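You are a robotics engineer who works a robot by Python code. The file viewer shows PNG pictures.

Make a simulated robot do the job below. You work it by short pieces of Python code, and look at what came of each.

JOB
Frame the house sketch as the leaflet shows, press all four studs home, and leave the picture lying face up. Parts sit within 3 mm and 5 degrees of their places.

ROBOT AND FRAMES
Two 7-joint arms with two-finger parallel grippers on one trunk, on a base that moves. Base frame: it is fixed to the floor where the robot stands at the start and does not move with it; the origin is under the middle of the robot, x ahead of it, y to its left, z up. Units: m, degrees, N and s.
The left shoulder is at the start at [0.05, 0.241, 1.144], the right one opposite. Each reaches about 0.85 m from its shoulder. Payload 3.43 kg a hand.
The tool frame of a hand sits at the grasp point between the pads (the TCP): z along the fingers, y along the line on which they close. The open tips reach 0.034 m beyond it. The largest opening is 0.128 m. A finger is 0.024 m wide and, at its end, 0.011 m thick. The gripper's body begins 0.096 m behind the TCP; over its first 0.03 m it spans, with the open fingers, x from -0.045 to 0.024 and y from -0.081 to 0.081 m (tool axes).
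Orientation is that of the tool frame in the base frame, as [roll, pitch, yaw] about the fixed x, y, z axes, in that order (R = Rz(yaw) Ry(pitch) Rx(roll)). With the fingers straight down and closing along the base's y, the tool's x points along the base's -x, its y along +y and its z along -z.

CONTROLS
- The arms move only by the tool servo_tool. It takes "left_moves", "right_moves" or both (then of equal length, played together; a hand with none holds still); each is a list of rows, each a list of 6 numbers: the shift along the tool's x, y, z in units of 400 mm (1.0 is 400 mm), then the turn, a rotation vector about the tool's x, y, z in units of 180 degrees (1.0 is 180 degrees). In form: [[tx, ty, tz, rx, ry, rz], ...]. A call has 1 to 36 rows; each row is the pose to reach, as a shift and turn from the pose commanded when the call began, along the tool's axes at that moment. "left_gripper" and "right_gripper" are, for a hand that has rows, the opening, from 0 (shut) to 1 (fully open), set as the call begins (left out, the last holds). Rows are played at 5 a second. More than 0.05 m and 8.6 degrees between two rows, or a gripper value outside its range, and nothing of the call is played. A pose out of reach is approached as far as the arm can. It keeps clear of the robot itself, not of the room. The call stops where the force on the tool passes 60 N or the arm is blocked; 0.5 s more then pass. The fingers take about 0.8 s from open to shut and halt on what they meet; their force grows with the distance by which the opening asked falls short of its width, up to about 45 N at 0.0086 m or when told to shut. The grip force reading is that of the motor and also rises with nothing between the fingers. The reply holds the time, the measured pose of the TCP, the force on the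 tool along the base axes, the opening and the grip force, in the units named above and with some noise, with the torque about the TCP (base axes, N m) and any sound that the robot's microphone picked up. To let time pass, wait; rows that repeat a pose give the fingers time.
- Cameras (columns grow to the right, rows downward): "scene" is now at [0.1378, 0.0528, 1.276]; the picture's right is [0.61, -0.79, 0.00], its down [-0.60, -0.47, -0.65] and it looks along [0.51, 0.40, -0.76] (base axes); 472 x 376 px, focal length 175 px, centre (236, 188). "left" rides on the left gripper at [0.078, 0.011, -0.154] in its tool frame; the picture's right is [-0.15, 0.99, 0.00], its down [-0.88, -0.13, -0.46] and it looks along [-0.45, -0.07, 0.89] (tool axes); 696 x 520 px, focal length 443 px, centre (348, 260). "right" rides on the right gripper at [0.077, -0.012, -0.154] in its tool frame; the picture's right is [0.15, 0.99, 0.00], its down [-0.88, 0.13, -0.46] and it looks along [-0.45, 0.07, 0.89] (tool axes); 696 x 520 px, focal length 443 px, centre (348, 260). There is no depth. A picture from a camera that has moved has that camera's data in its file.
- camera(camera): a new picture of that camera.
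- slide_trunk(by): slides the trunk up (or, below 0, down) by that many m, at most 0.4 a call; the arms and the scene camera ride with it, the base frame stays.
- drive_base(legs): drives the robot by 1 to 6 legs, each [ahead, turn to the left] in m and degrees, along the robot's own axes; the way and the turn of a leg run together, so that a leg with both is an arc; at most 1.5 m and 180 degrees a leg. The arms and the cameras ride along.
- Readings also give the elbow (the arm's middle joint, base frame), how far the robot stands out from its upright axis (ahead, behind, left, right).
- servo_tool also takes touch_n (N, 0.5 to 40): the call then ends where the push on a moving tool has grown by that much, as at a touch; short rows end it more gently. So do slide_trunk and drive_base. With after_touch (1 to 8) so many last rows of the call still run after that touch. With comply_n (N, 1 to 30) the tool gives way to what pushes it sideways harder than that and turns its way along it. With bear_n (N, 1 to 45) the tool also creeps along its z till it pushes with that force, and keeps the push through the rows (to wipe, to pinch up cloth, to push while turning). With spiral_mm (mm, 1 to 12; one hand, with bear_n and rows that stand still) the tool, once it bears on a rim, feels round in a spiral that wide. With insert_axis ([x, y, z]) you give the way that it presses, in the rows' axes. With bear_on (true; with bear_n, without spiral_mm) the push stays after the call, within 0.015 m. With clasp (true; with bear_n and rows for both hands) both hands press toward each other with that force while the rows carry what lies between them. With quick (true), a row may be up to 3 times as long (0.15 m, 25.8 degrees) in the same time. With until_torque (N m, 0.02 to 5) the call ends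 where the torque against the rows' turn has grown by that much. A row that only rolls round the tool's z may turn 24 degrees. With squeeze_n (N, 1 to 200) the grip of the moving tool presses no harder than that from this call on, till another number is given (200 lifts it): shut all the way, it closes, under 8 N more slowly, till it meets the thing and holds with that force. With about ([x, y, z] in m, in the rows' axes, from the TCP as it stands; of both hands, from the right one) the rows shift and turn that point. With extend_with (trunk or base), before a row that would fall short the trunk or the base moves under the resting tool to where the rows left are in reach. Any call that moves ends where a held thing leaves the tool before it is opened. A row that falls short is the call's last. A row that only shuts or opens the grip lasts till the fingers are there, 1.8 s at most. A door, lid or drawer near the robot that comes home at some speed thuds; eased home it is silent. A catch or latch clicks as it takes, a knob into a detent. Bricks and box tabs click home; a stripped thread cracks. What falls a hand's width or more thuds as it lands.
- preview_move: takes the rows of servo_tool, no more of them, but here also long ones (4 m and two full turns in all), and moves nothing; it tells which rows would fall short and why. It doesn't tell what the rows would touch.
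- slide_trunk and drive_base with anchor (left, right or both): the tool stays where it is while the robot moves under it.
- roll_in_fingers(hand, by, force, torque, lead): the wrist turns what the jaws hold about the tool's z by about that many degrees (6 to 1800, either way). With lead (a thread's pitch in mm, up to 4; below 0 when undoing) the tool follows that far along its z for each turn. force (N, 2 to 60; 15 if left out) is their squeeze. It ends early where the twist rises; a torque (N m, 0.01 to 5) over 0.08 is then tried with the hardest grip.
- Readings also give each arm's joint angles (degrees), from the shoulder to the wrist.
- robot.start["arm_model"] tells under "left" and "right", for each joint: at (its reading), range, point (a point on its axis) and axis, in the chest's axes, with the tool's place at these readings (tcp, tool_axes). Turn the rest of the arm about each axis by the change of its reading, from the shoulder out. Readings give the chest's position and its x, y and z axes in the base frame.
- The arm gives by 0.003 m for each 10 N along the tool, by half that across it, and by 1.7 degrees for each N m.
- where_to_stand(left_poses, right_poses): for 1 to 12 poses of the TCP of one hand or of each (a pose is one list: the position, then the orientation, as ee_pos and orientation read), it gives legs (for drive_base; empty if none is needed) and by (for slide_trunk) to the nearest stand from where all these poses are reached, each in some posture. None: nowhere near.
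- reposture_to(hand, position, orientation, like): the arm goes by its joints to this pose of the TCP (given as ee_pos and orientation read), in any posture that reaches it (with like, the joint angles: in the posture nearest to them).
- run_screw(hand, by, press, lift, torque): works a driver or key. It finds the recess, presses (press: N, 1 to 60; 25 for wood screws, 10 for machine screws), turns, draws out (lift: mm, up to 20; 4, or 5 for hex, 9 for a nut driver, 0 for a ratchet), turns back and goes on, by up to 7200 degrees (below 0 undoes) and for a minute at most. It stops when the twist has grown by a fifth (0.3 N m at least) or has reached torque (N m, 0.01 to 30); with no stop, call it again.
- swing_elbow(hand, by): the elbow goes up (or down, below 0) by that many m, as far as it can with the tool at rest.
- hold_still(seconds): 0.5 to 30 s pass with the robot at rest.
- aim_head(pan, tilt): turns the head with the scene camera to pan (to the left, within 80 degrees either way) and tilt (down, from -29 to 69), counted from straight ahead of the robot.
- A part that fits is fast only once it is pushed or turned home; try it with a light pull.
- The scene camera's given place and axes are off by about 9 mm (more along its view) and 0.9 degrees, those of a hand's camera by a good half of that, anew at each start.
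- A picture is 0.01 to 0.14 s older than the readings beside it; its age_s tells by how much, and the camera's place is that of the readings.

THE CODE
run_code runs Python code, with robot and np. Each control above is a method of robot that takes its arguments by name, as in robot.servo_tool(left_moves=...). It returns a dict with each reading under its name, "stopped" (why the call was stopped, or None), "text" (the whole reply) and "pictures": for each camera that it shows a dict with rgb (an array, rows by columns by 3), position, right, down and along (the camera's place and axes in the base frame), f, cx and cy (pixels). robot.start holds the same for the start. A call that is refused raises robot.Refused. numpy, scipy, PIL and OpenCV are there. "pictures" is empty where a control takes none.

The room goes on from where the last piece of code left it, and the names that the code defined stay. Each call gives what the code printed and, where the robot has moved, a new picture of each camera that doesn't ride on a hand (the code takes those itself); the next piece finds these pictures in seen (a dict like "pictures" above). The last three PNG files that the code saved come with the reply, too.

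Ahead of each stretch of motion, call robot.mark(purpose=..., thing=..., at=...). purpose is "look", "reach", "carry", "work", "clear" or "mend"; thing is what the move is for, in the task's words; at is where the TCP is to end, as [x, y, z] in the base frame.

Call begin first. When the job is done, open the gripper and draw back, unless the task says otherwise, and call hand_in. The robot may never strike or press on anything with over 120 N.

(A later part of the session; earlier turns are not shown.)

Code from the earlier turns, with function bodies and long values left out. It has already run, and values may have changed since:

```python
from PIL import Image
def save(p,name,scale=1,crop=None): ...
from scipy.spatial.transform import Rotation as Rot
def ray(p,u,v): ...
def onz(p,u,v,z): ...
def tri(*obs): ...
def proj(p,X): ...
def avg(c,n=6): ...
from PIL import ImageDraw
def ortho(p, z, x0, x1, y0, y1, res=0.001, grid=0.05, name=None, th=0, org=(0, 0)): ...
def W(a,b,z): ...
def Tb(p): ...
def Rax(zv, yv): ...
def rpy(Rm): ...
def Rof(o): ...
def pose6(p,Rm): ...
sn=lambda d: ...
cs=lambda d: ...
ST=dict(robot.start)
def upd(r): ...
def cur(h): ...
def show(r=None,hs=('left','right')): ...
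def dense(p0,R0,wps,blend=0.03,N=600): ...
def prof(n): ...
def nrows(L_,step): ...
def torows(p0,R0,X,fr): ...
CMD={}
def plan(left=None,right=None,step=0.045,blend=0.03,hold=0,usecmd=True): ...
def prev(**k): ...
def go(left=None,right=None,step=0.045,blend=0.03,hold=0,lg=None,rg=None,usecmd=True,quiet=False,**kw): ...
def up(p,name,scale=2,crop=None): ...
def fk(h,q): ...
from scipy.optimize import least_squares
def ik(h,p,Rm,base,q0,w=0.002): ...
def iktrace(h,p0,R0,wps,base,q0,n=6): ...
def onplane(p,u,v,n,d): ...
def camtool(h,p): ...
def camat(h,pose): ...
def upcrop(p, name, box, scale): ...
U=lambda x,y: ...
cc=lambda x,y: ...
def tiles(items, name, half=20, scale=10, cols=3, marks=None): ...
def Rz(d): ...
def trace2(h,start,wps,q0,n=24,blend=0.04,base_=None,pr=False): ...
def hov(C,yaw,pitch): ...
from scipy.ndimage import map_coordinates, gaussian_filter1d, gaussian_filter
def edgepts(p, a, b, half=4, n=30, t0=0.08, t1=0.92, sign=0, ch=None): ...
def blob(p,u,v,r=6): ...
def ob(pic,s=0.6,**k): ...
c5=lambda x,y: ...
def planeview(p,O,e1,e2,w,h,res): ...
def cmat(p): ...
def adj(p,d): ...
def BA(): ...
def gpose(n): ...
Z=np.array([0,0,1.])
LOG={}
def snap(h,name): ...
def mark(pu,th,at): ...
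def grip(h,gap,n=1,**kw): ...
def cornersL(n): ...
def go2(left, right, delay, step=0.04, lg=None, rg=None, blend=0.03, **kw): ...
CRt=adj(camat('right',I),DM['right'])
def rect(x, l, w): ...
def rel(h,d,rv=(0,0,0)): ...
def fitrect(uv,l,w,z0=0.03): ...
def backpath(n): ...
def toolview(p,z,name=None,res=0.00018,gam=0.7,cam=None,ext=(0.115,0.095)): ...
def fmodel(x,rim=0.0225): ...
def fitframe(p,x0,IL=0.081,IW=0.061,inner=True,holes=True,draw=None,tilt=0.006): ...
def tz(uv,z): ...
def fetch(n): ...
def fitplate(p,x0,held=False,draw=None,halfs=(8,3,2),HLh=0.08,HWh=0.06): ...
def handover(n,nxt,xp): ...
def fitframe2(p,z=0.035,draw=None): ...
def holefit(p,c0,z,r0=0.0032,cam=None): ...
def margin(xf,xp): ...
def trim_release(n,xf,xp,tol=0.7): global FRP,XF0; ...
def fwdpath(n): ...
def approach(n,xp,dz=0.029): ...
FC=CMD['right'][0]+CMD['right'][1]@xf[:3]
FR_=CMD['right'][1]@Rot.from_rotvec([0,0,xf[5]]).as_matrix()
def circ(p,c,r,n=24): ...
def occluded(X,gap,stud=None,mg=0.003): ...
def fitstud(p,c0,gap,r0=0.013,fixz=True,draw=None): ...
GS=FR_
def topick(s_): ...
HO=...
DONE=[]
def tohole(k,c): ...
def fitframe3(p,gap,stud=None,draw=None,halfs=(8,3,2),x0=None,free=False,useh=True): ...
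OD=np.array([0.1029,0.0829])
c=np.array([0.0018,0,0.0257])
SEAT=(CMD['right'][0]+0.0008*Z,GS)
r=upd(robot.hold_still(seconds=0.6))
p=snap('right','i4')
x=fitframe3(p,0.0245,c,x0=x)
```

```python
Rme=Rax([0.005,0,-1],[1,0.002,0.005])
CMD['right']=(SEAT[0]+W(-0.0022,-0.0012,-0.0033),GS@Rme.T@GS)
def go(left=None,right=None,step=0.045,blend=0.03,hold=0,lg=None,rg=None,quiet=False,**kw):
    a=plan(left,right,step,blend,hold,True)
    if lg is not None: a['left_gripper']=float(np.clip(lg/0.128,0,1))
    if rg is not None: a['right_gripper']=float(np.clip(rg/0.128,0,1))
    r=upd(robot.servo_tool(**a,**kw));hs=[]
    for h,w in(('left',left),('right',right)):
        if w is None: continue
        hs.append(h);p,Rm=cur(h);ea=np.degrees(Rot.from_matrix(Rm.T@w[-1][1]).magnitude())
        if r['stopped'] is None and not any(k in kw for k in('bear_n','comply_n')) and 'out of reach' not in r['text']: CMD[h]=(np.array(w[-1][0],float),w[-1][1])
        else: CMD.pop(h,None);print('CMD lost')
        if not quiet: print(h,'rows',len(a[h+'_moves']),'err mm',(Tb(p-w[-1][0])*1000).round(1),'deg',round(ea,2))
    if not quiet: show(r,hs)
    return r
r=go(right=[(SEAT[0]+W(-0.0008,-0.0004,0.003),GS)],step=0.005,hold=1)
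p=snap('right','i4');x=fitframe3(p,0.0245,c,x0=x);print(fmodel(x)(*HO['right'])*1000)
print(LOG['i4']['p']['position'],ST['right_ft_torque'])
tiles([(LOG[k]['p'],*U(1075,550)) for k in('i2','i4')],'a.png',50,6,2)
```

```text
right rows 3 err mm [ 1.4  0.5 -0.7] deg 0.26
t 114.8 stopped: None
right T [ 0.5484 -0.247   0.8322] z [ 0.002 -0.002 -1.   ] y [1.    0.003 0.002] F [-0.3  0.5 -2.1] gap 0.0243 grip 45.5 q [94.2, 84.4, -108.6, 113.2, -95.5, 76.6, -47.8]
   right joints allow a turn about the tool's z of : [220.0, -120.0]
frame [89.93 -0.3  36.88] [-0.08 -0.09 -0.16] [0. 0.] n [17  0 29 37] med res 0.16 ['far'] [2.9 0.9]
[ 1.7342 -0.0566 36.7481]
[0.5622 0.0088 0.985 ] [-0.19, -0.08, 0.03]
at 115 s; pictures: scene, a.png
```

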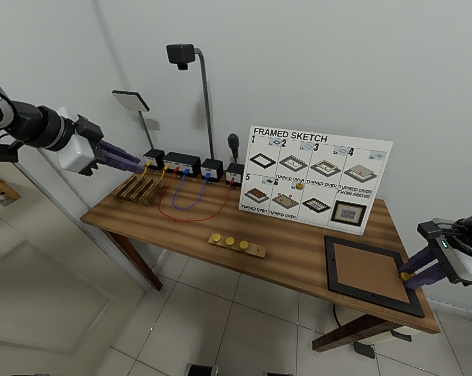

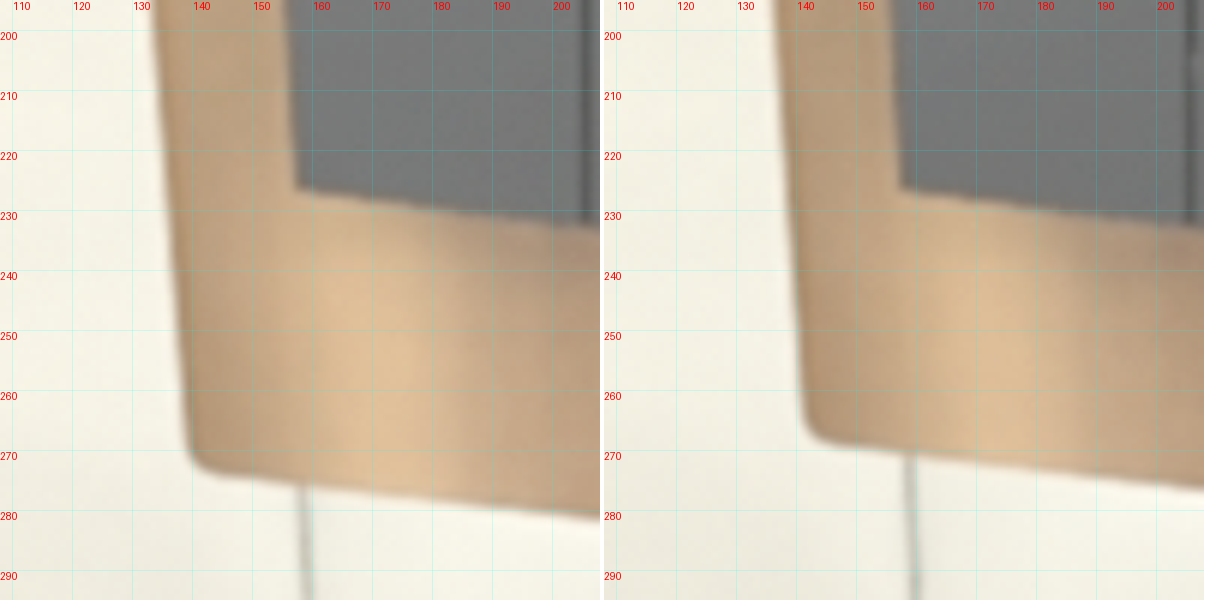

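```python
def letgo(k,x):
    global FC,FR_
    tg=(CMD['right'][0]-0.003*Z,GS);mark('clear','stud',tg[0])
    go(right=[tg],step=0.005,quiet=True);r=upd(robot.servo_tool(right_moves=[[0]*6],right_gripper=0.042/0.128));DONE.append(k)
    p=snap('right','d'+k);x=fitframe3(p,0.042,x0=x,halfs=(4,3,2));h_=fmodel(x)(*HO[k]);print('hole',h_*1000);fitstud(p,h_-[0,0,0.011],0.042)
    t,Rm=CMD['right'];FR_=GS@Rot.from_rotvec([0,0,x[5]]).as_matrix();FC=t+Rm@h_-FR_@HO[k];print('FC',Tb(FC));return p
def pick(s_):
    topick(s_)
    p=snap('right','a'+s_);c,c2=fitstud(p,[0,0,0.0455],0.042,r0=0.01316)
    zz=np.clip(c2[2],0.0435,0.0475);c=CRt['position']+(c-CRt['position'])*(zz-CRt['position'][2])/(c[2]-CRt['position'][2])
    assert np.abs(c[:2]).max()<0.005
    go(right=[rel('right',[c[0]+0.0005,c[1],zz-0.0257])],step=0.012,quiet=True)
    p=snap('right','b'+s_);c,c2=fitstud(p,[0.0005,0,0.0257],0.042,r0=0.01316);assert abs(c[1])<0.002 and np.linalg.norm(ST['right_wrist_force'])<3
    grip('right',0);assert 0.023<ST['right_finger_gap']<0.026
    p=snap('right','c'+s_);c,_=fitstud(p,[c2[0],0,c2[2]],0.026,r0=0.01316,draw='b.png');return c
def tohole(k,c):
    t=FC+FR_@HO[k]-GS@[c[0],c[1],c[2]+0.0225];p0=CMD['right'][0]
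    mark('carry','stud',t-0.0115*Z)
    go(right=[(p0+0.048*Z,GS),(t+0.028*Z,GS),(t,GS)],step=0.04,blend=0.015,hold=1)
    p=snap('right','hov'+k);x=fitframe3(p,0.0245,c,draw='a.png');h_=fmodel(x)(*HO[k]);print('hole',h_*1000,'stud',c*1000);return x,h_,p
letgo('right',x)
c=pick('s2')
x,h_,p=tohole('far',c)
```

```text
frame [90.29  0.87 35.58] [-0.05 -0.05 -0.07] [0. 0.] n [12  0 29 37] med res 0.14 ['far'] [1.6 0.7]
hole [ 2.0873  0.9771 35.5013]
stud [ 2.21  1.05 24.5 ] r 13.21 by radius [ 3.42  0.87 21.71] n 60 res 0.52
FC [ 0.5474 -0.1571  0.7945]
right rows 15 err mm [-0.8 -0.1  0. ] deg 0.26
t 119.8 stopped: None
right T [0.5108 0.1845 0.8498] z [ 0.003  0.    -1.   ] y [1.    0.003 0.003] F [1.  0.2 0.2] gap 0.0425 grip 0.1 q [92.4, 10.6, -102.6, 91.6, -88.1, 77.8, 3.6]
   right joints allow a turn about the tool's z of : [170.0, -170.0]
stud [ 0.46  0.36 45.5 ] r 13.14 by radius [ 0.36  0.38 45.77] n 60 res 0.52
stud [-0.36 -0.26 25.7 ] r 13.21 by radius [-0.04 -0.3  24.99] n 60 res 0.56
t 121.3 stopped: None
right T [0.5114 0.1854 0.8298] z [ 0.002  0.    -1.   ] y [1.    0.005 0.002] F [-0.3 -0.2  0.1] gap 0.0244 grip 44.8 q [90.4, 10.1, -104.0, 90.6, -89.9, 76.1, 3.4]
   left_mean force : [-0.09, -0.07, 0.08]
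   right_mean force : [0.27, 0.17, -0.04]
   right joints allow a turn about the tool's z of : [170.0, -170.0]
stud [-0.09 -0.08 24.99] r 13.15 by radius [-0.13 -0.07 25.06] n 50 res 1.07
right rows 14 err mm [ 2.5 -0.6 -0. ] deg 0.14
t 124.5 stopped: None
right T [ 0.6181 -0.1573  0.842 ] z [ 0.002  0.    -1.   ] y [1.    0.005 0.002] F [-0.  -0.4  0.2] gap 0.0244 grip 44.9 q [95.0, 63.3, -107.6, 100.7, -90.4, 76.5, -40.0]
   right joints allow a turn about the tool's z of : [210.0, -130.0]
frame [ -0.07 -69.5   48.88] [0.13 0.01 0.08] [-0.  0.] n [27  0 37 52] med res 0.16 ['near'] [-0.  -0.3]
hole [-0.1724 -1.3009 49.0311] stud [-0.092  -0.0778 24.9882]
at 125 s; pictures: scene, b.png, a.png
```

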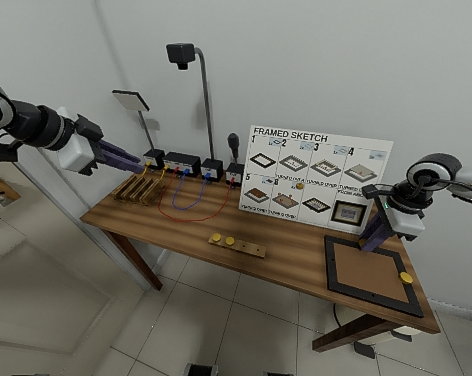

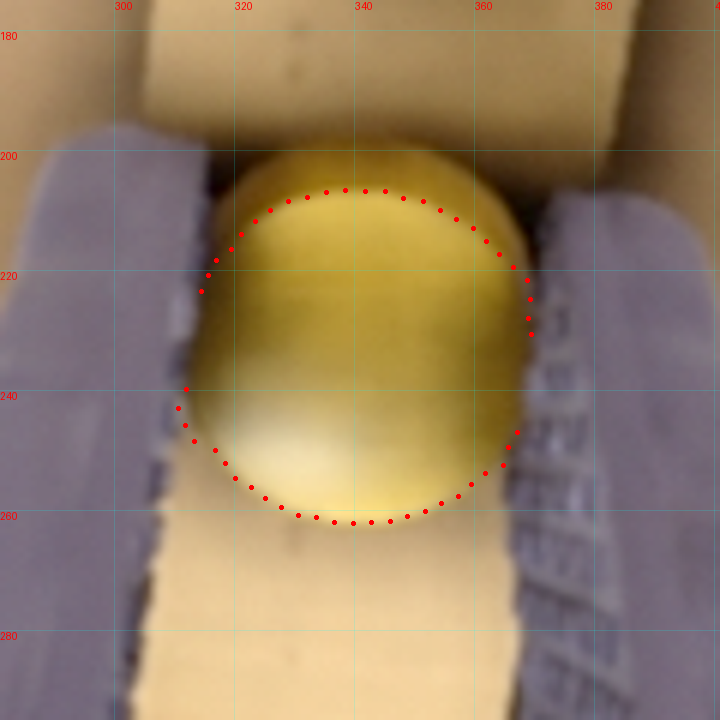

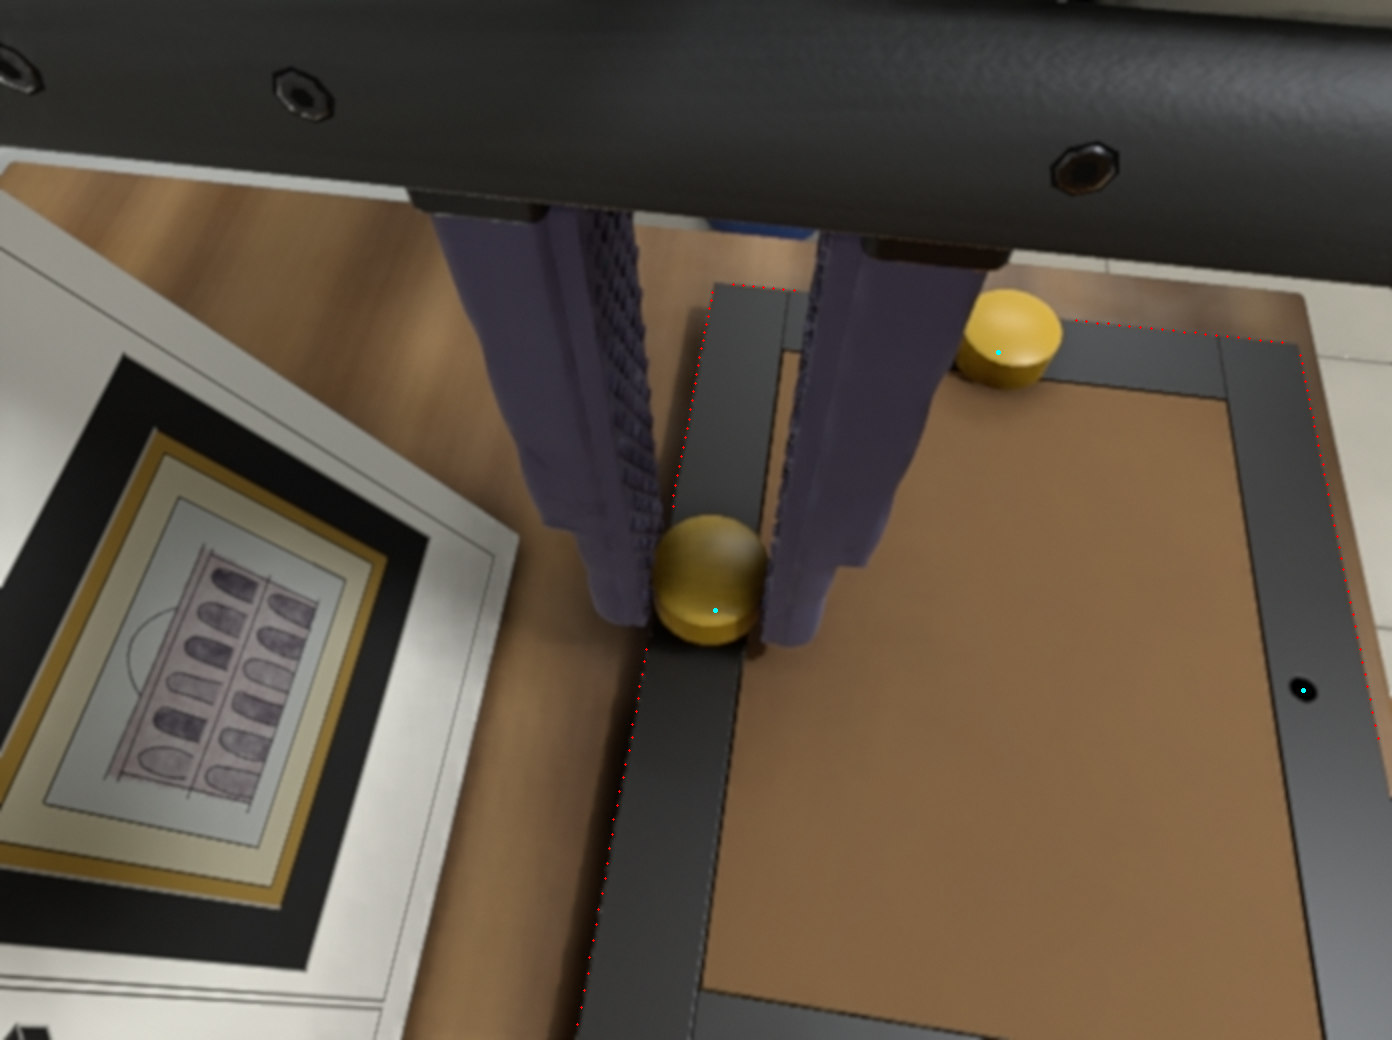

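```python
def insert(k,c,x,h_):
    mark('work','stud',rel('right',[0,0,h_[2]-c[2]-0.011])[0])
    for i in range(3):
        d=h_-c
        if np.hypot(*d[:2])<0.0005: break
        if i==2: print('not aligned');return None
        go(right=[rel('right',[0.85*d[0],0.85*d[1],max(0,d[2]-0.0205)])],step=0.005,hold=1,quiet=True)
        p=snap('right','e'+k);x=fitframe3(p,0.0245,c,x0=x);h_=fmodel(x)(*HO[k]);print('hole',h_*1000)
    tg=rel('right',[0.5*d[0],0.5*d[1],d[2]-0.011+0.0007])
    r=go(right=[tg],step=0.004,touch_n=7)
    p=snap('right','f'+k);x=fitframe3(p,0.0245,c,x0=x-[0,0,0.006,0,0,0],halfs=(10,4,2));h_=fmodel(x)(*HO[k]);print('hole',h_*1000)
    if r['stopped'] or h_[2]-c[2]>0.0135: print('not in');return None
    r=go(right=[(tg[0]-0.006*Z,GS)],step=0.004,hold=1)
    p=snap('right','g'+k);x=fitframe3(p,0.0245,c,x0=x);print('pressed',fmodel(x)(*HO[k])*1000)
    seat=tg[0]-0.006*Z+Z*np.clip(ST['right_wrist_force'][2]*0.00039,0.004,0.008)
    r=go(right=[(seat+0.003*Z,GS)],step=0.005,hold=1)
    p=snap('right','h'+k);x=fitframe3(p,0.0245,c,x0=x);print('pulled',fmodel(x)(*HO[k])*1000,ST['right_ft_torque'])
    a,b=[LOG[q+k]['p']['rgb'].astype(float) for q in 'gh'];Image.fromarray(np.hstack([b,np.clip(128+3*(b-a),0,255)]).astype(np.uint8)).rotate(180).save('c.png')
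    return x
xi=insert('far',c,x,h_)
```

```text
frame [  0.49 -67.99  44.43] [ 0.1  -0.02  0.02] [-0.  0.] n [28  0 35 50] med res 0.16 ['near'] [-0.4  0. ]
hole [ 0.4663  0.2103 44.5478]
frame [  0.5  -68.    44.34] [ 0.1  -0.01  0.05] [-0.  0.] n [28  0 34 50] med res 0.17 ['near'] [-0.2 -0.2]
hole [ 0.4411  0.1949 44.4625]
not aligned
at 126 s; pictures: scene
```

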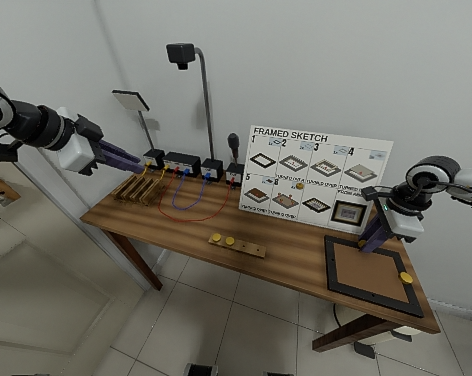

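```python
def insert2(k,c,x,h_,gain=0.5):
    d=h_-c
    tg=rel('right',[gain*d[0],gain*d[1],d[2]-0.011+0.0007]);mark('work','stud',tg[0])
    r=go(right=[tg],step=0.004,touch_n=7)
    p=snap('right','f'+k);x=fitframe3(p,0.0245,c,x0=x-[0,0,0.006,0,0,0],halfs=(10,4,2));h_=fmodel(x)(*HO[k]);print('hole',h_*1000)
    if r['stopped'] or h_[2]-c[2]>0.0135: print('not in');return None
    return presspull(k,c,x,tg)
def presspull(k,c,x,tg):
    r=go(right=[(tg[0]-0.006*Z,GS)],step=0.004,hold=1)
    p=snap('right','g'+k);x=fitframe3(p,0.0245,c,x0=x);print('pressed',fmodel(x)(*HO[k])*1000)
    seat=tg[0]-0.006*Z+Z*np.clip(ST['right_wrist_force'][2]*0.00042,0.005,0.008)
    r=go(right=[(seat+0.003*Z,GS)],step=0.005,hold=1)
    p=snap('right','h'+k);x=fitframe3(p,0.0245,c,x0=x);print('pulled',fmodel(x)(*HO[k])*1000,ST['right_ft_torque'])
    a,b=[LOG[q+k]['p']['rgb'].astype(float) for q in 'gh'];Image.fromarray(np.hstack([b,np.clip(128+3*(b-a),0,255)]).astype(np.uint8)).rotate(180).save('c.png')
    return x
p=snap('right','efar');x=fitframe3(p,0.0245,c);h_=fmodel(x)(*HO['far'])
xi=insert2('far',c,x,h_,0.0)
```

```text
frame [  0.48 -68.02  44.37] [ 0.1  -0.01  0.05] [-0.  0.] n [28  0 34 50] med res 0.16 ['near'] [-0.2 -0.1]
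right rows 4 err mm [ 1.2 -0.6  2. ] deg 0.31
t 126.7 stopped: None
right T [ 0.616  -0.1569  0.8313] z [ 0.003 -0.002 -1.   ] y [1.    0.003 0.003] F [-0.7  0.   2.1] gap 0.0244 grip 45.2 q [93.4, 63.1, -108.0, 100.5, -91.3, 74.9, -39.8]
   right joints allow a turn about the tool's z of : [210.0, -130.0]
frame [ -0.05 -68.1   36.38] [0.12 0.01 0.09] [-0.  0.] n [27  0 26 49] med res 0.17 ['near'] [-0.3 -0.2]
hole [-0.1591  0.1017 36.5195]
right rows 3 err mm [ 0.2 -1.1  4.7] deg 0.31
t 127.4 stopped: None
right T [ 0.6151 -0.1573  0.828 ] z [ 0.003 -0.002 -1.   ] y [1.    0.003 0.003] F [-1.3 -1.7 12.9] gap 0.0244 grip 45.3 q [93.1, 63.0, -107.9, 100.3, -91.5, 74.8, -39.9]
   right joints allow a turn about the tool's z of : [210.0, -130.0]
   heard : snap
frame [  0.36 -67.74  35.2 ] [0.17 0.03 0.07] [-0.  0.] n [28  0 25 47] med res 0.17 ['near'] [-0.2 -0.4]
pressed [ 0.2811  0.4559 35.3985]
right rows 3 err mm [ 2.7 -0.7 -1.1] deg 0.52
t 128.2 stopped: None
right T [ 0.6175 -0.157   0.8306] z [ 0.009  0.002 -1.   ] y [1.    0.003 0.009] F [ 0.7 -0.2 -2.2] gap 0.0244 grip 44.8 q [93.4, 63.3, -107.7, 100.8, -91.6, 75.0, -39.6]
   right joints allow a turn about the tool's z of : [210.0, -130.0]
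frame [  0.26 -67.69  35.86] [-0.06 -0.01  0.13] [ 0. -0.] n [28  0 26 48] med res 0.17 ['near'] [0.3 0.2]
pulled [ 0.0987  0.5083 35.7866] [0.08, -0.19, 0.06]
at 128 s; pictures: scene, c.png
```

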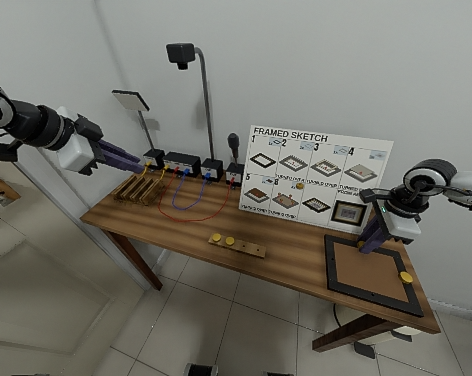

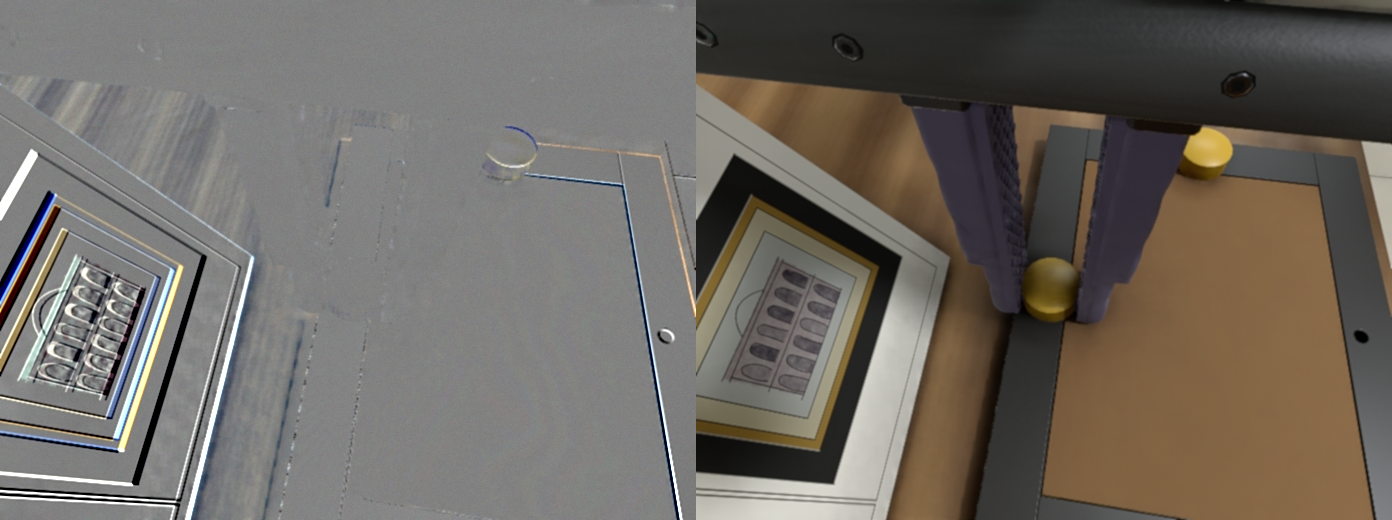

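```python
def fitframe3(p,gap,stud=None,draw=None,halfs=(8,3,2),x0=None,free=False,useh=True):
    t,Rm=CMD['right'] if 'right' in CMD else cur('right')
    x=np.concatenate([Rm.T@(FC-t),Rot.from_matrix(Rm.T@FR_).as_rotvec()]) if x0 is None else np.array(x0,float);x=np.append(x,[0,0])
    im_=p['rgb'].astype(float);pc_=dict(rgb=np.repeat((im_[...,0]-im_[...,2])[...,None],3,2))
    for it,half in enumerate(halfs):
        m=fmodel(x);E=[];H=[];sts=([stud] if stud is not None else [])+[m(*HO[k][:2],-0.0115) for k in DONE]
        for ax in(0,1):
            for sg in(-1,1):
                d=sg*OD[ax];lim=OD[1-ax]-0.004
                for t_ in np.arange(-lim,lim,0.003):
                    X=[m(d,t_+k) if ax==0 else m(t_+k,d) for k in(-0.002,0,0.002)]
                    if occluded(X[1],gap,sts) or (ax==1 and sg*(X[1][1]+0.01)<0.002): continue
                    if ax==0 and sg==1 and X[1][0]<0.078:
                        a,b=proj(CRt,X[0]),proj(CRt,X[2]);dd=b-a;sgn=np.sign(np.array([-dd[1],dd[0]])@(proj(CRt,m(d-0.005,t_))-proj(CRt,X[1])))
                        e=edgepts(p,a,b,half,1,0.5,0.5,sign=sgn,ch=[0,0.5,0.5])[0]
                    else: e=edgepts(pc_,proj(CRt,X[0]),proj(CRt,X[2]),half,1,0.5,0.5)[0]
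                    E.append((ax,sg,e[0],e[1]))
        if it>0 and useh:
            for k in HO:
                X=m(*HO[k]);u,v=proj(CRt,X)
                if k not in DONE and v>14 and not any(occluded(X+d,gap,sts) for d in([0.004,0,0],[-0.004,0,0],[0,0.004,0],[0,-0.004,0])):
                    H.append((k,blob(p,u,v,int(0.0055*443/((X-CRt['position'])@CRt['along'])))))
        E_=np.array(E);D_=np.array([ray(CRt,u,v)[1] for u,v in E_[:,2:]]);ai=E_[:,0].astype(int)
        def f(x):
            Rm=Rot.from_rotvec(x[3:6]).as_matrix();o=Rm.T@(CRt['position']-x[:3]);d=D_@Rm;X=o-d*(o[2]/d[:,2:])
            return np.concatenate([(X[np.arange(len(E)),ai]*E_[:,1]-(OD+x[6:8])[ai])/0.0004,[x[3]/0.0015,x[4]/0.0015],x[6:8]/(0.002 if free else 1e-6)]+[(proj(CRt,x[:3]+Rm@HO[k])-uv)/0.25 for k,uv in H])
        s=least_squares(f,x,loss='soft_l1',f_scale=2,x_scale=0.001);x=s.x
    print('frame',(x[:3]*1000).round(2),np.degrees(x[3:6]).round(2),'n',np.bincount((ai*2+(E_[:,1]>0)).astype(int),minlength=4),'med res',np.median(np.abs(s.fun)).round(2),[k for k,_ in H],s.fun[len(E)+4:].round(1))
    if draw:
        im=Image.fromarray(p['rgb']).resize((1392,1040),Image.BICUBIC);d=ImageDraw.Draw(im)
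        for e in E: d.ellipse([e[2]*2-1,e[3]*2-1,e[2]*2+1,e[3]*2+1],fill='red')
        for k in HO:
            u,v=proj(CRt,fmodel(x)(*HO[k]));d.ellipse([u*2-2,v*2-2,u*2+2,v*2+2],fill='cyan')
        im.rotate(180).save(draw)
    return x[:6]
letgo('far',xi)
c=pick('s3')
x,h_,p=tohole('left',c)
```

```text
frame [  0.19 -67.72  35.42] [ 0.09 -0.    0.05] n [25  0 25 56] med res 0.16 ['near'] [-0.3 -0.2]
hole [ 0.1349  0.4805 35.5284]
stud [-0.   -0.01 24.53] r 13.24 by radius [ 1.43 -0.19 21.34] n 60 res 0.5
FC [ 0.5471 -0.1564  0.7932]
right rows 14 err mm [ 2.9  0.7 -0.9] deg 0.22
t 132.7 stopped: None
right T [0.5137 0.2295 0.8489] z [ 0.002 -0.002 -1.   ] y [1.    0.005 0.002] F [-0.3 -0.5  1.1] gap 0.0424 grip 0.1 q [90.9, 2.4, -101.3, 81.4, -87.4, 79.1, 1.5]
   right joints allow a turn about the tool's z of : [170.0, -170.0]
stud [-0.29 -2.24 45.5 ] r 13.19 by radius [-0.09 -2.26 45.  ] n 60 res 0.54
stud [-0.31  0.6  25.7 ] r 13.14 by radius [-0.45  0.62 26.02] n 60 res 0.86
t 134.5 stopped: None
right T [0.511  0.2295 0.8303] z [ 0.002  0.    -1.   ] y [1.    0.005 0.002] F [-0.1 -0.5  0. ] gap 0.0243 grip 45.1 q [89.2, 2.0, -102.6, 81.2, -89.0, 77.4, 2.0]
   left_mean force : [0.04, -0.04, 0.15]
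   right_mean force : [-0.24, -0.27, -0.01]
   right joints allow a turn about the tool's z of : [170.0, -170.0]
stud [ 1.04 -0.29 26.02] r 14.91 by radius [10.17 -1.42  5.18] n 38 res 1.34
right rows 13 err mm [0.4 0.3 0.9] deg 0.14
t 137.3 stopped: None
right T [ 0.5474 -0.069   0.8427] z [ 0.002  0.    -1.   ] y [1.    0.005 0.002] F [-0.2  0.1 -0.1] gap 0.0243 grip 44.8 q [94.3, 56.2, -107.5, 115.4, -94.0, 76.4, -17.7]
   right joints allow a turn about the tool's z of : [190.0, -150.0]
frame [-88.15  -0.37  48.17] [-0.    0.01 -0.02] n [ 0 53 34 18] med res 0.16 [] []
hole [ 0.0453 -0.3946 48.1603] stud [ 1.0428 -0.2898 26.0203]
at 137 s; pictures: scene, b.png, a.png
```

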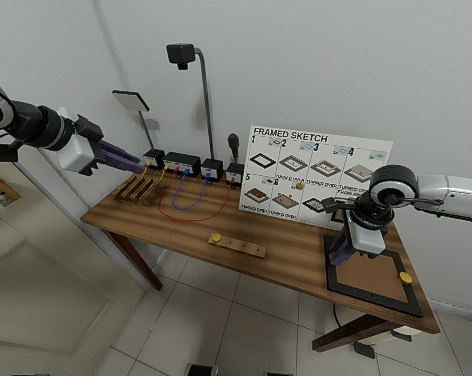

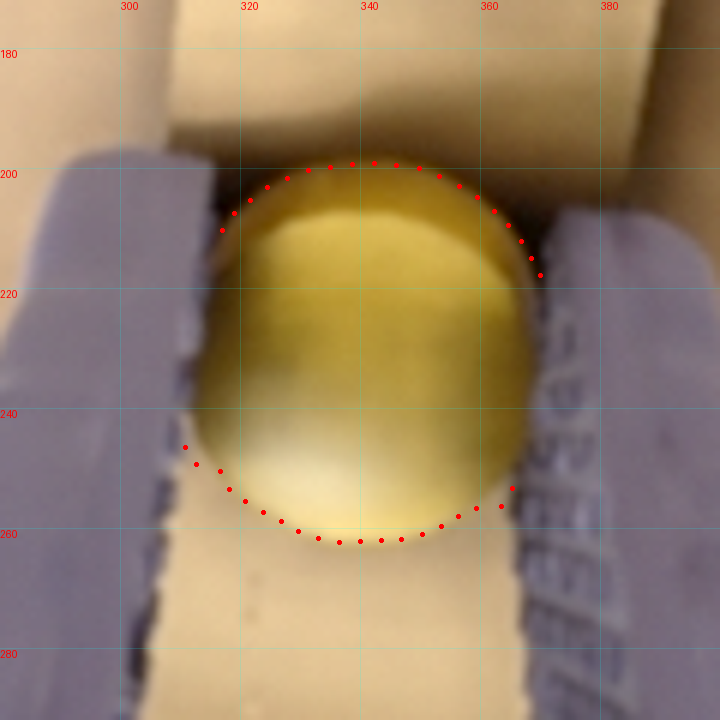

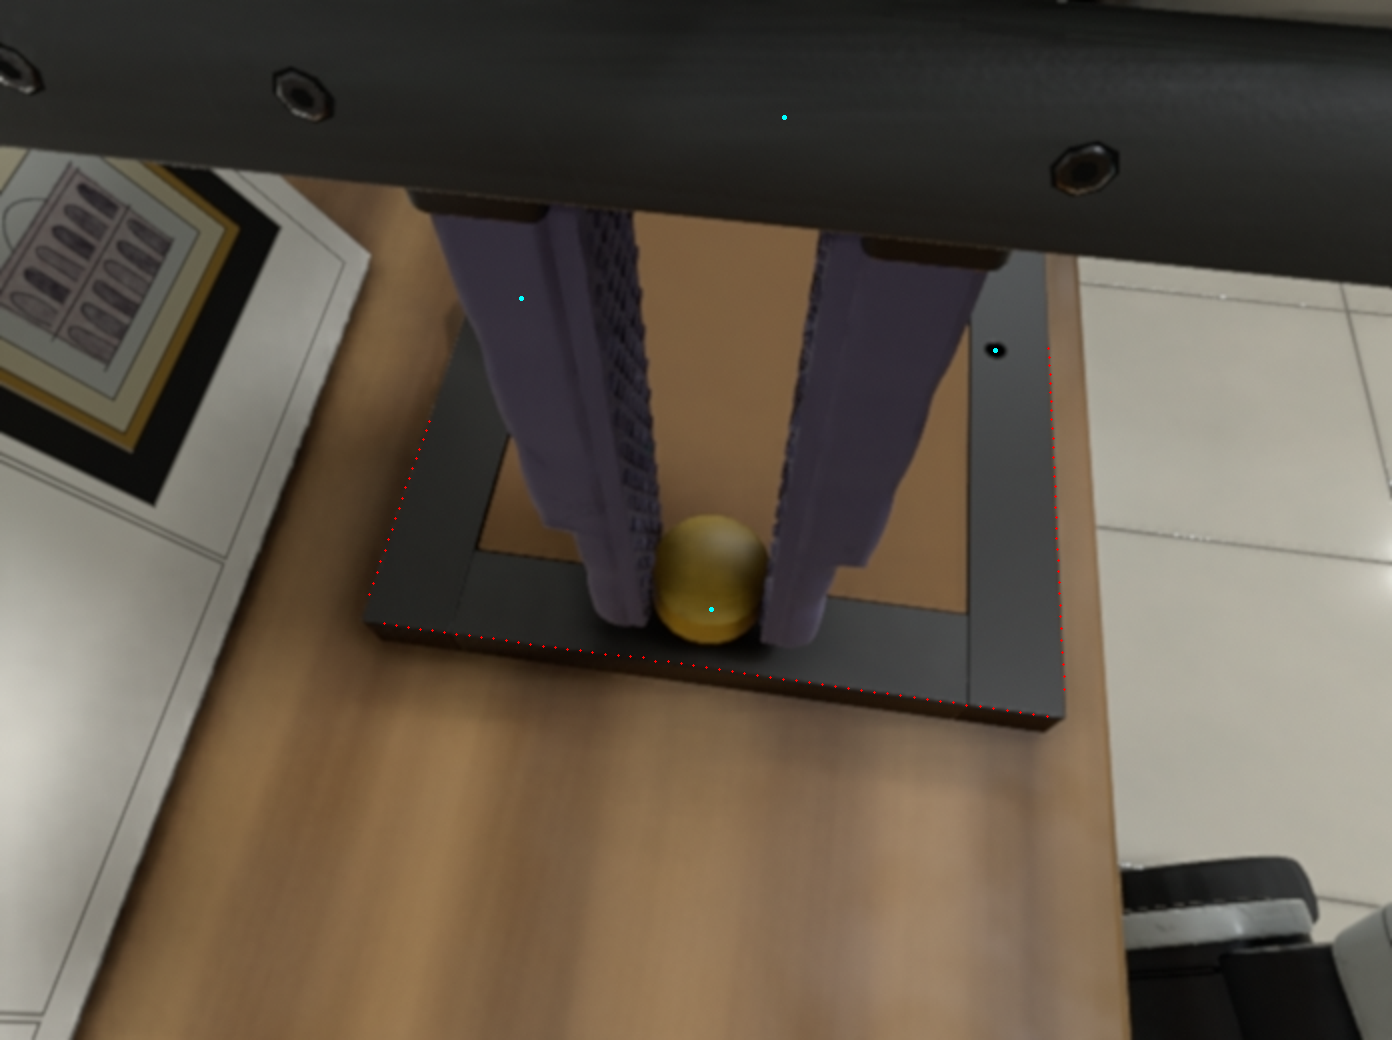

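```python
def fitstud(p,c0,gap,r0=0.013,fixz=True,draw=None):
    img=p['rgb'].astype(float);yl=(img[...,0]+img[...,1])/2-0.8*img[...,2]
    c=np.array(c0,float);r=r0
    for half in((0.004,0.0015,0.001) if gap>0.03 else (0.0015,0.001)):
        pts=[]
        for a in np.radians(np.arange(0,360,6)):
            d=np.array([np.cos(a),np.sin(a),0])
            if occluded(c+r*d,gap,mg=0.001): continue
            rr=np.arange(r-half,r+half,0.00005);uv=np.array([proj(CRt,c+q*d) for q in rr])
            pr=map_coordinates(yl,[uv[:,1]-.5,uv[:,0]-.5],order=1);gr=gaussian_filter1d(pr,5,order=1,mode='nearest');pts.append(uv[np.argmin(gr)])
        Q=np.array([onz(CRt,*u,c[2])[:2] for u in pts])
        s=least_squares(lambda x:(np.linalg.norm(Q-x[:2],axis=1)-x[2])/0.0001,[c[0],c[1],r],loss='cauchy' if half<0.002 else 'soft_l1',x_scale=0.001);c[:2]=s.x[:2];r=s.x[2]
    c2=CRt['position']+(c-CRt['position'])*r0/r
    print('stud',(c*1000).round(2),'r',round(r*1000,2),'by radius',(c2*1000).round(2),'n',len(pts),'res',np.median(np.abs(s.fun)).round(2))
    if draw: tiles([(p,*proj(CRt,c),pts)],draw,60,6,1)
    return c,c2
c,_=fitstud(LOG['cs3']['p'],[-0.0003,0,0.0253],0.026,r0=0.01316)
if np.hypot(*(h_-c)[:2])<0.0007: xi=insert2('left',c,x,h_,0.6)
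```

```text
stud [-0.43 -0.29 25.3 ] r 13.12 by radius [-0.69 -0.26 25.89] n 50 res 1.91
right rows 5 err mm [1.6 0.  1.1] deg 0.1
t 138.6 stopped: None
right T [ 0.5486 -0.069   0.8304] z [-0.002  0.002 -1.   ] y [ 1.     0.005 -0.002] F [0.6 1.1 2.5] gap 0.0243 grip 44.8 q [92.8, 55.8, -107.9, 114.6, -94.9, 75.2, -17.9]
   right joints allow a turn about the tool's z of : [190.0, -150.0]
   heard : snap
frame [-88.29   0.28  36.47] [-0.01  0.    0.12] n [ 0 38 34 19] med res 0.13 [] []
hole [-0.0946  0.4755 36.4705]
right rows 3 err mm [1.5 0.1 6.7] deg 0.1
t 139.2 stopped: None
right T [ 0.5485 -0.0689  0.83  ] z [ 0.  0. -1.] y [1.    0.005 0.   ] F [-2.7 -0.8 16.9] gap 0.0243 grip 44.8 q [92.6, 55.7, -107.9, 114.6, -95.3, 75.1, -17.8]
   right joints allow a turn about the tool's z of : [190.0, -150.0]
frame [-88.31   0.14  36.13] [-0.01  0.    0.06] n [ 0 39 34 19] med res 0.05 [] []
pressed [-0.1052  0.2324 36.1207]
right rows 5 err mm [ 0.5  0.9 -1.7] deg 0.25
t 140.3 stopped: None
right T [ 0.5474 -0.068   0.8317] z [-0.     0.003 -1.   ] y [ 1.     0.002 -0.   ] F [ 0.5 -0.6 -3.3] gap 0.0243 grip 44.5 q [92.9, 56.3, -107.6, 115.1, -95.0, 75.4, -17.9]
   right joints allow a turn about the tool's z of : [190.0, -150.0]
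frame [-88.3    0.54  36.17] [-0.04  0.04  0.25] n [ 0 38 33 19] med res 0.26 [] []
pulled [-0.1005  0.9208 36.1011] [0.09, 0.12, 0.0]
at 140 s; pictures: scene, c.png
```

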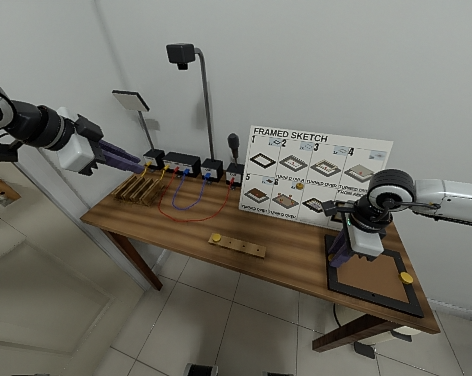

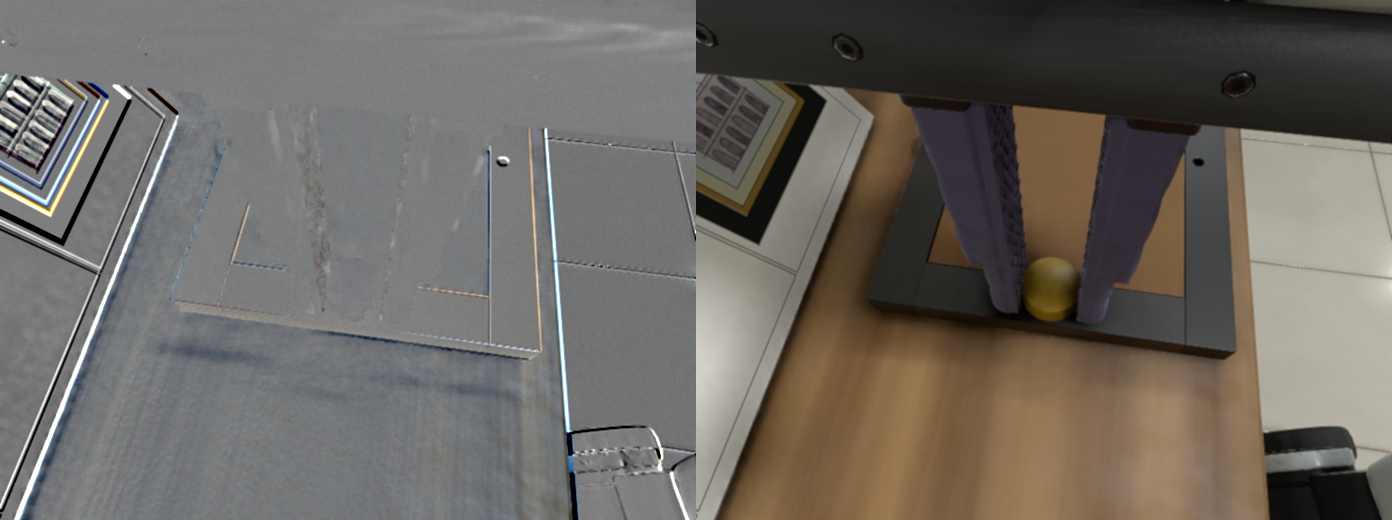

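```python
letgo('left',xi)
c=pick('s4')
x,h_,p=tohole('near',c)
```

```text
frame [-88.21   0.25  36.73] [ 0.   -0.01 -0.09] n [ 0 45 20 12] med res 0.12 [] []
hole [-0.0081  0.1168 36.7394]
stud [-0.38  0.18 25.74] r 13.24 by radius [ 1.05 -0.   22.53] n 60 res 0.48
FC [ 0.5477 -0.1571  0.7935]
right rows 12 err mm [ 0.2  1.5 -1.3] deg 0.36
t 144.4 stopped: None
right T [0.5106 0.2743 0.8485] z [ 0.005 -0.002 -1.   ] y [1.    0.005 0.005] F [ 0.   0.6 -0.3] gap 0.042 grip 0.1 q [89.5, -6.1, -100.6, 70.3, -87.0, 79.9, -0.9]
   right joints allow a turn about the tool's z of : [170.0, -170.0]
stud [ 1.15 -1.16 45.5 ] r 14.4 by radius [ 7.82 -1.91 28.57] n 60 res 3.93
stud [-1.82  0.56 25.7 ] r 13.02 by radius [-2.66  0.67 27.54] n 60 res 0.84
t 146.0 stopped: None
right T [0.5099 0.2749 0.8308] z [ 0.007  0.    -1.   ] y [1.    0.005 0.007] F [ 0.2 -0.5  0.3] gap 0.0243 grip 44.4 q [87.7, -6.8, -101.9, 69.4, -88.3, 78.2, -0.8]
   left_mean force : [0.33, 0.22, -0.21]
   right_mean force : [-0.11, 0.02, 0.13]
   right joints allow a turn about the tool's z of : [170.0, -170.0]
stud [-2.92 -0.02 27.54] r 13.17 by radius [-2.86 -0.03 27.41] n 50 res 1.32
right rows 16 err mm [ 1.7 -0.8 -1.5] deg 0.45
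t 149.5 stopped: None
right T [ 0.4812 -0.1556  0.842 ] z [ 0.007 -0.002 -1.   ] y [1.    0.005 0.007] F [-0.  -0.1 -1. ] gap 0.0243 grip 45.2 q [95.3, 78.8, -110.0, 131.9, -99.5, 78.2, -23.2]
   right joints allow a turn about the tool's z of : [190.0, -150.0]
frame [-2.79 67.98 48.32] [ 0.15 -0.02 -0.02] n [22 16 25 43] med res 0.19 [] []
hole [-2.8183 -0.2175 48.1463] stud [-2.9217 -0.0219 27.5414]
at 149 s; pictures: scene, b.png, a.png
```

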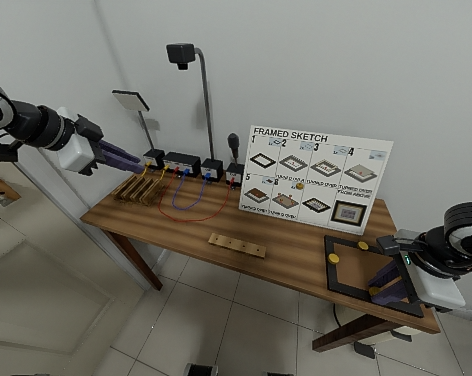

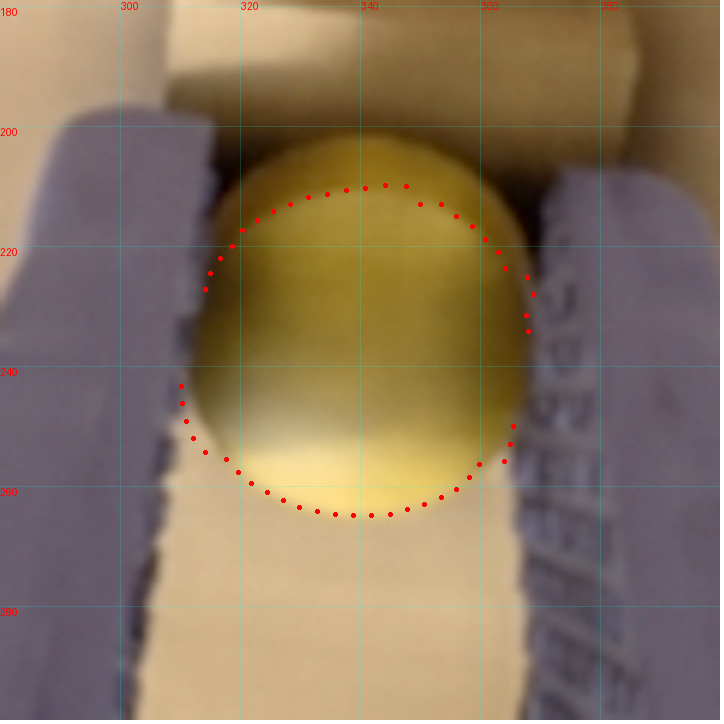

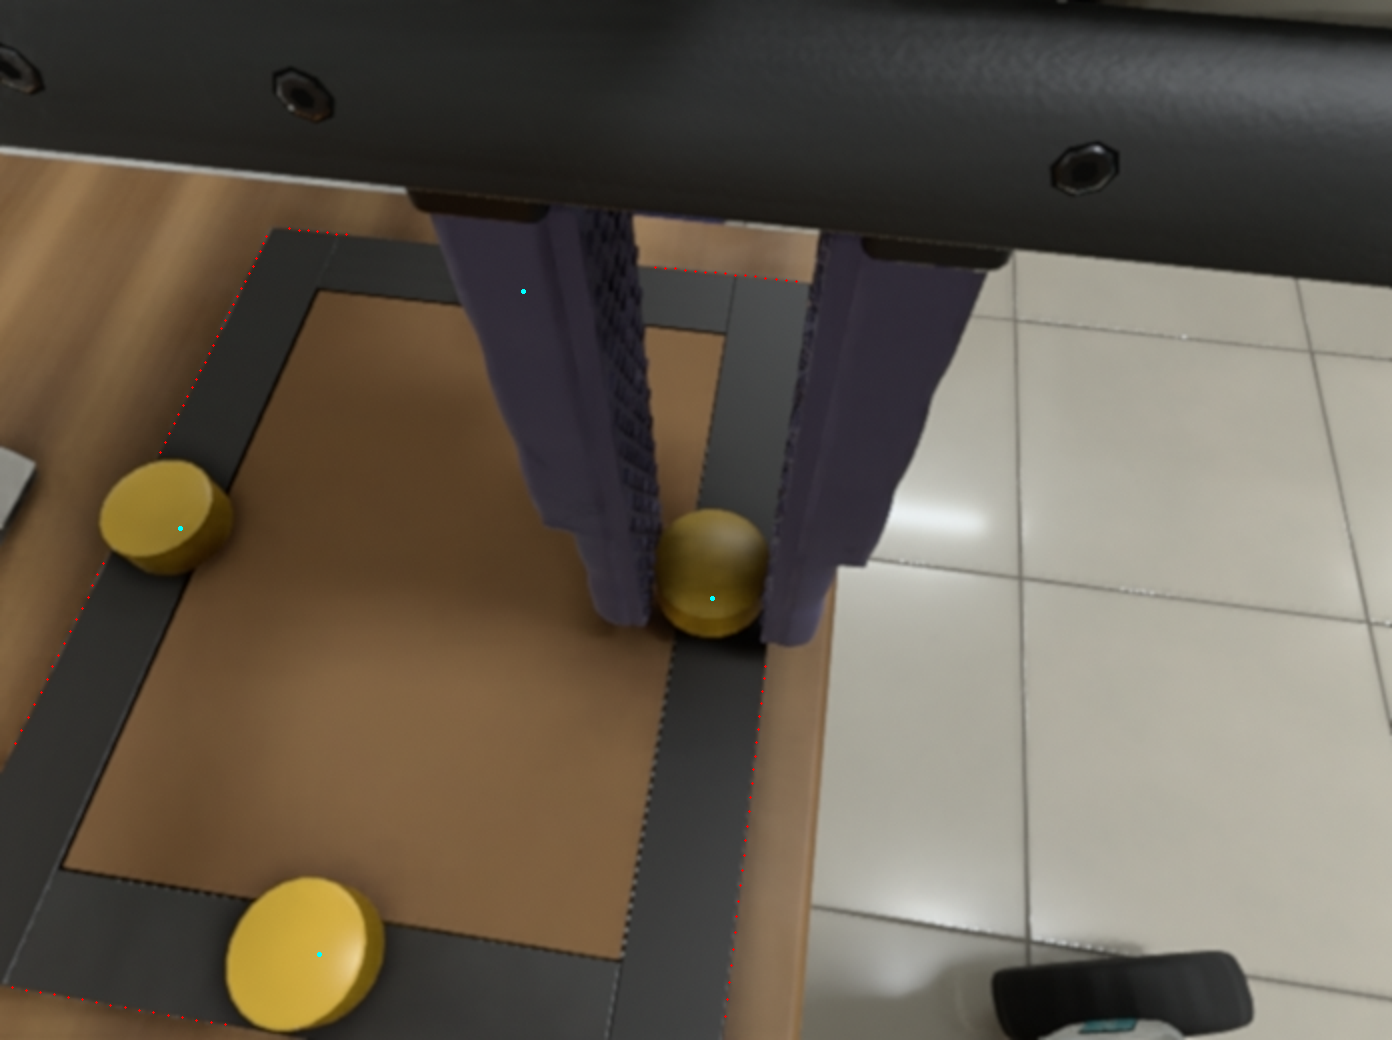

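```python
c=np.array([-0.0027,0,0.027])
xi=insert2('near',c,x,h_,0.6)
```

```text
right rows 4 err mm [ 1.  -0.7 -0.2] deg 0.45
t 150.6 stopped: None
right T [ 0.4804 -0.1555  0.8325] z [ 0.007 -0.002 -1.   ] y [1.    0.005 0.007] F [0.3 0.4 0.8] gap 0.0243 grip 45.2 q [93.9, 78.4, -110.6, 131.4, -101.0, 76.8, -23.0]
   right joints allow a turn about the tool's z of : [190.0, -150.0]
frame [-2.5  67.84 38.51] [ 0.15 -0.03 -0.02] n [22 12 24 37] med res 0.18 [] []
hole [-2.5175 -0.3595 38.3313]
right rows 3 err mm [ 1.1 -0.1  5.5] deg 0.38
t 151.3 stopped: None
right T [ 0.4805 -0.1549  0.8322] z [ 0.005 -0.002 -1.   ] y [1.    0.003 0.005] F [-0.4 -4.  14.1] gap 0.0243 grip 44.9 q [93.5, 78.2, -110.6, 131.3, -101.3, 76.7, -22.8]
   right joints allow a turn about the tool's z of : [190.0, -150.0]
   heard : snap
frame [-1.97 67.86 37.27] [0.13 0.05 0.01] n [21 11 24 37] med res 0.16 [] []
pressed [-1.9658 -0.341  37.1177]
right rows 3 err mm [-0.   1.1 -1.4] deg 0.1
t 152.2 stopped: None
right T [ 0.4793 -0.1537  0.8342] z [-0.002  0.002 -1.   ] y [ 1.     0.005 -0.002] F [-0.6 -0.2 -3.4] gap 0.0243 grip 45.0 q [93.8, 78.4, -110.1, 131.3, -100.3, 77.2, -23.2]
   right joints allow a turn about the tool's z of : [190.0, -150.0]
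frame [-2.09 67.86 37.37] [ 0.17 -0.04 -0.02] n [22 11 24 37] med res 0.19 [] []
pulled [-2.1112 -0.3431 37.169 ] [-0.05, 0.2, -0.02]
at 152 s; pictures: scene, c.png
```

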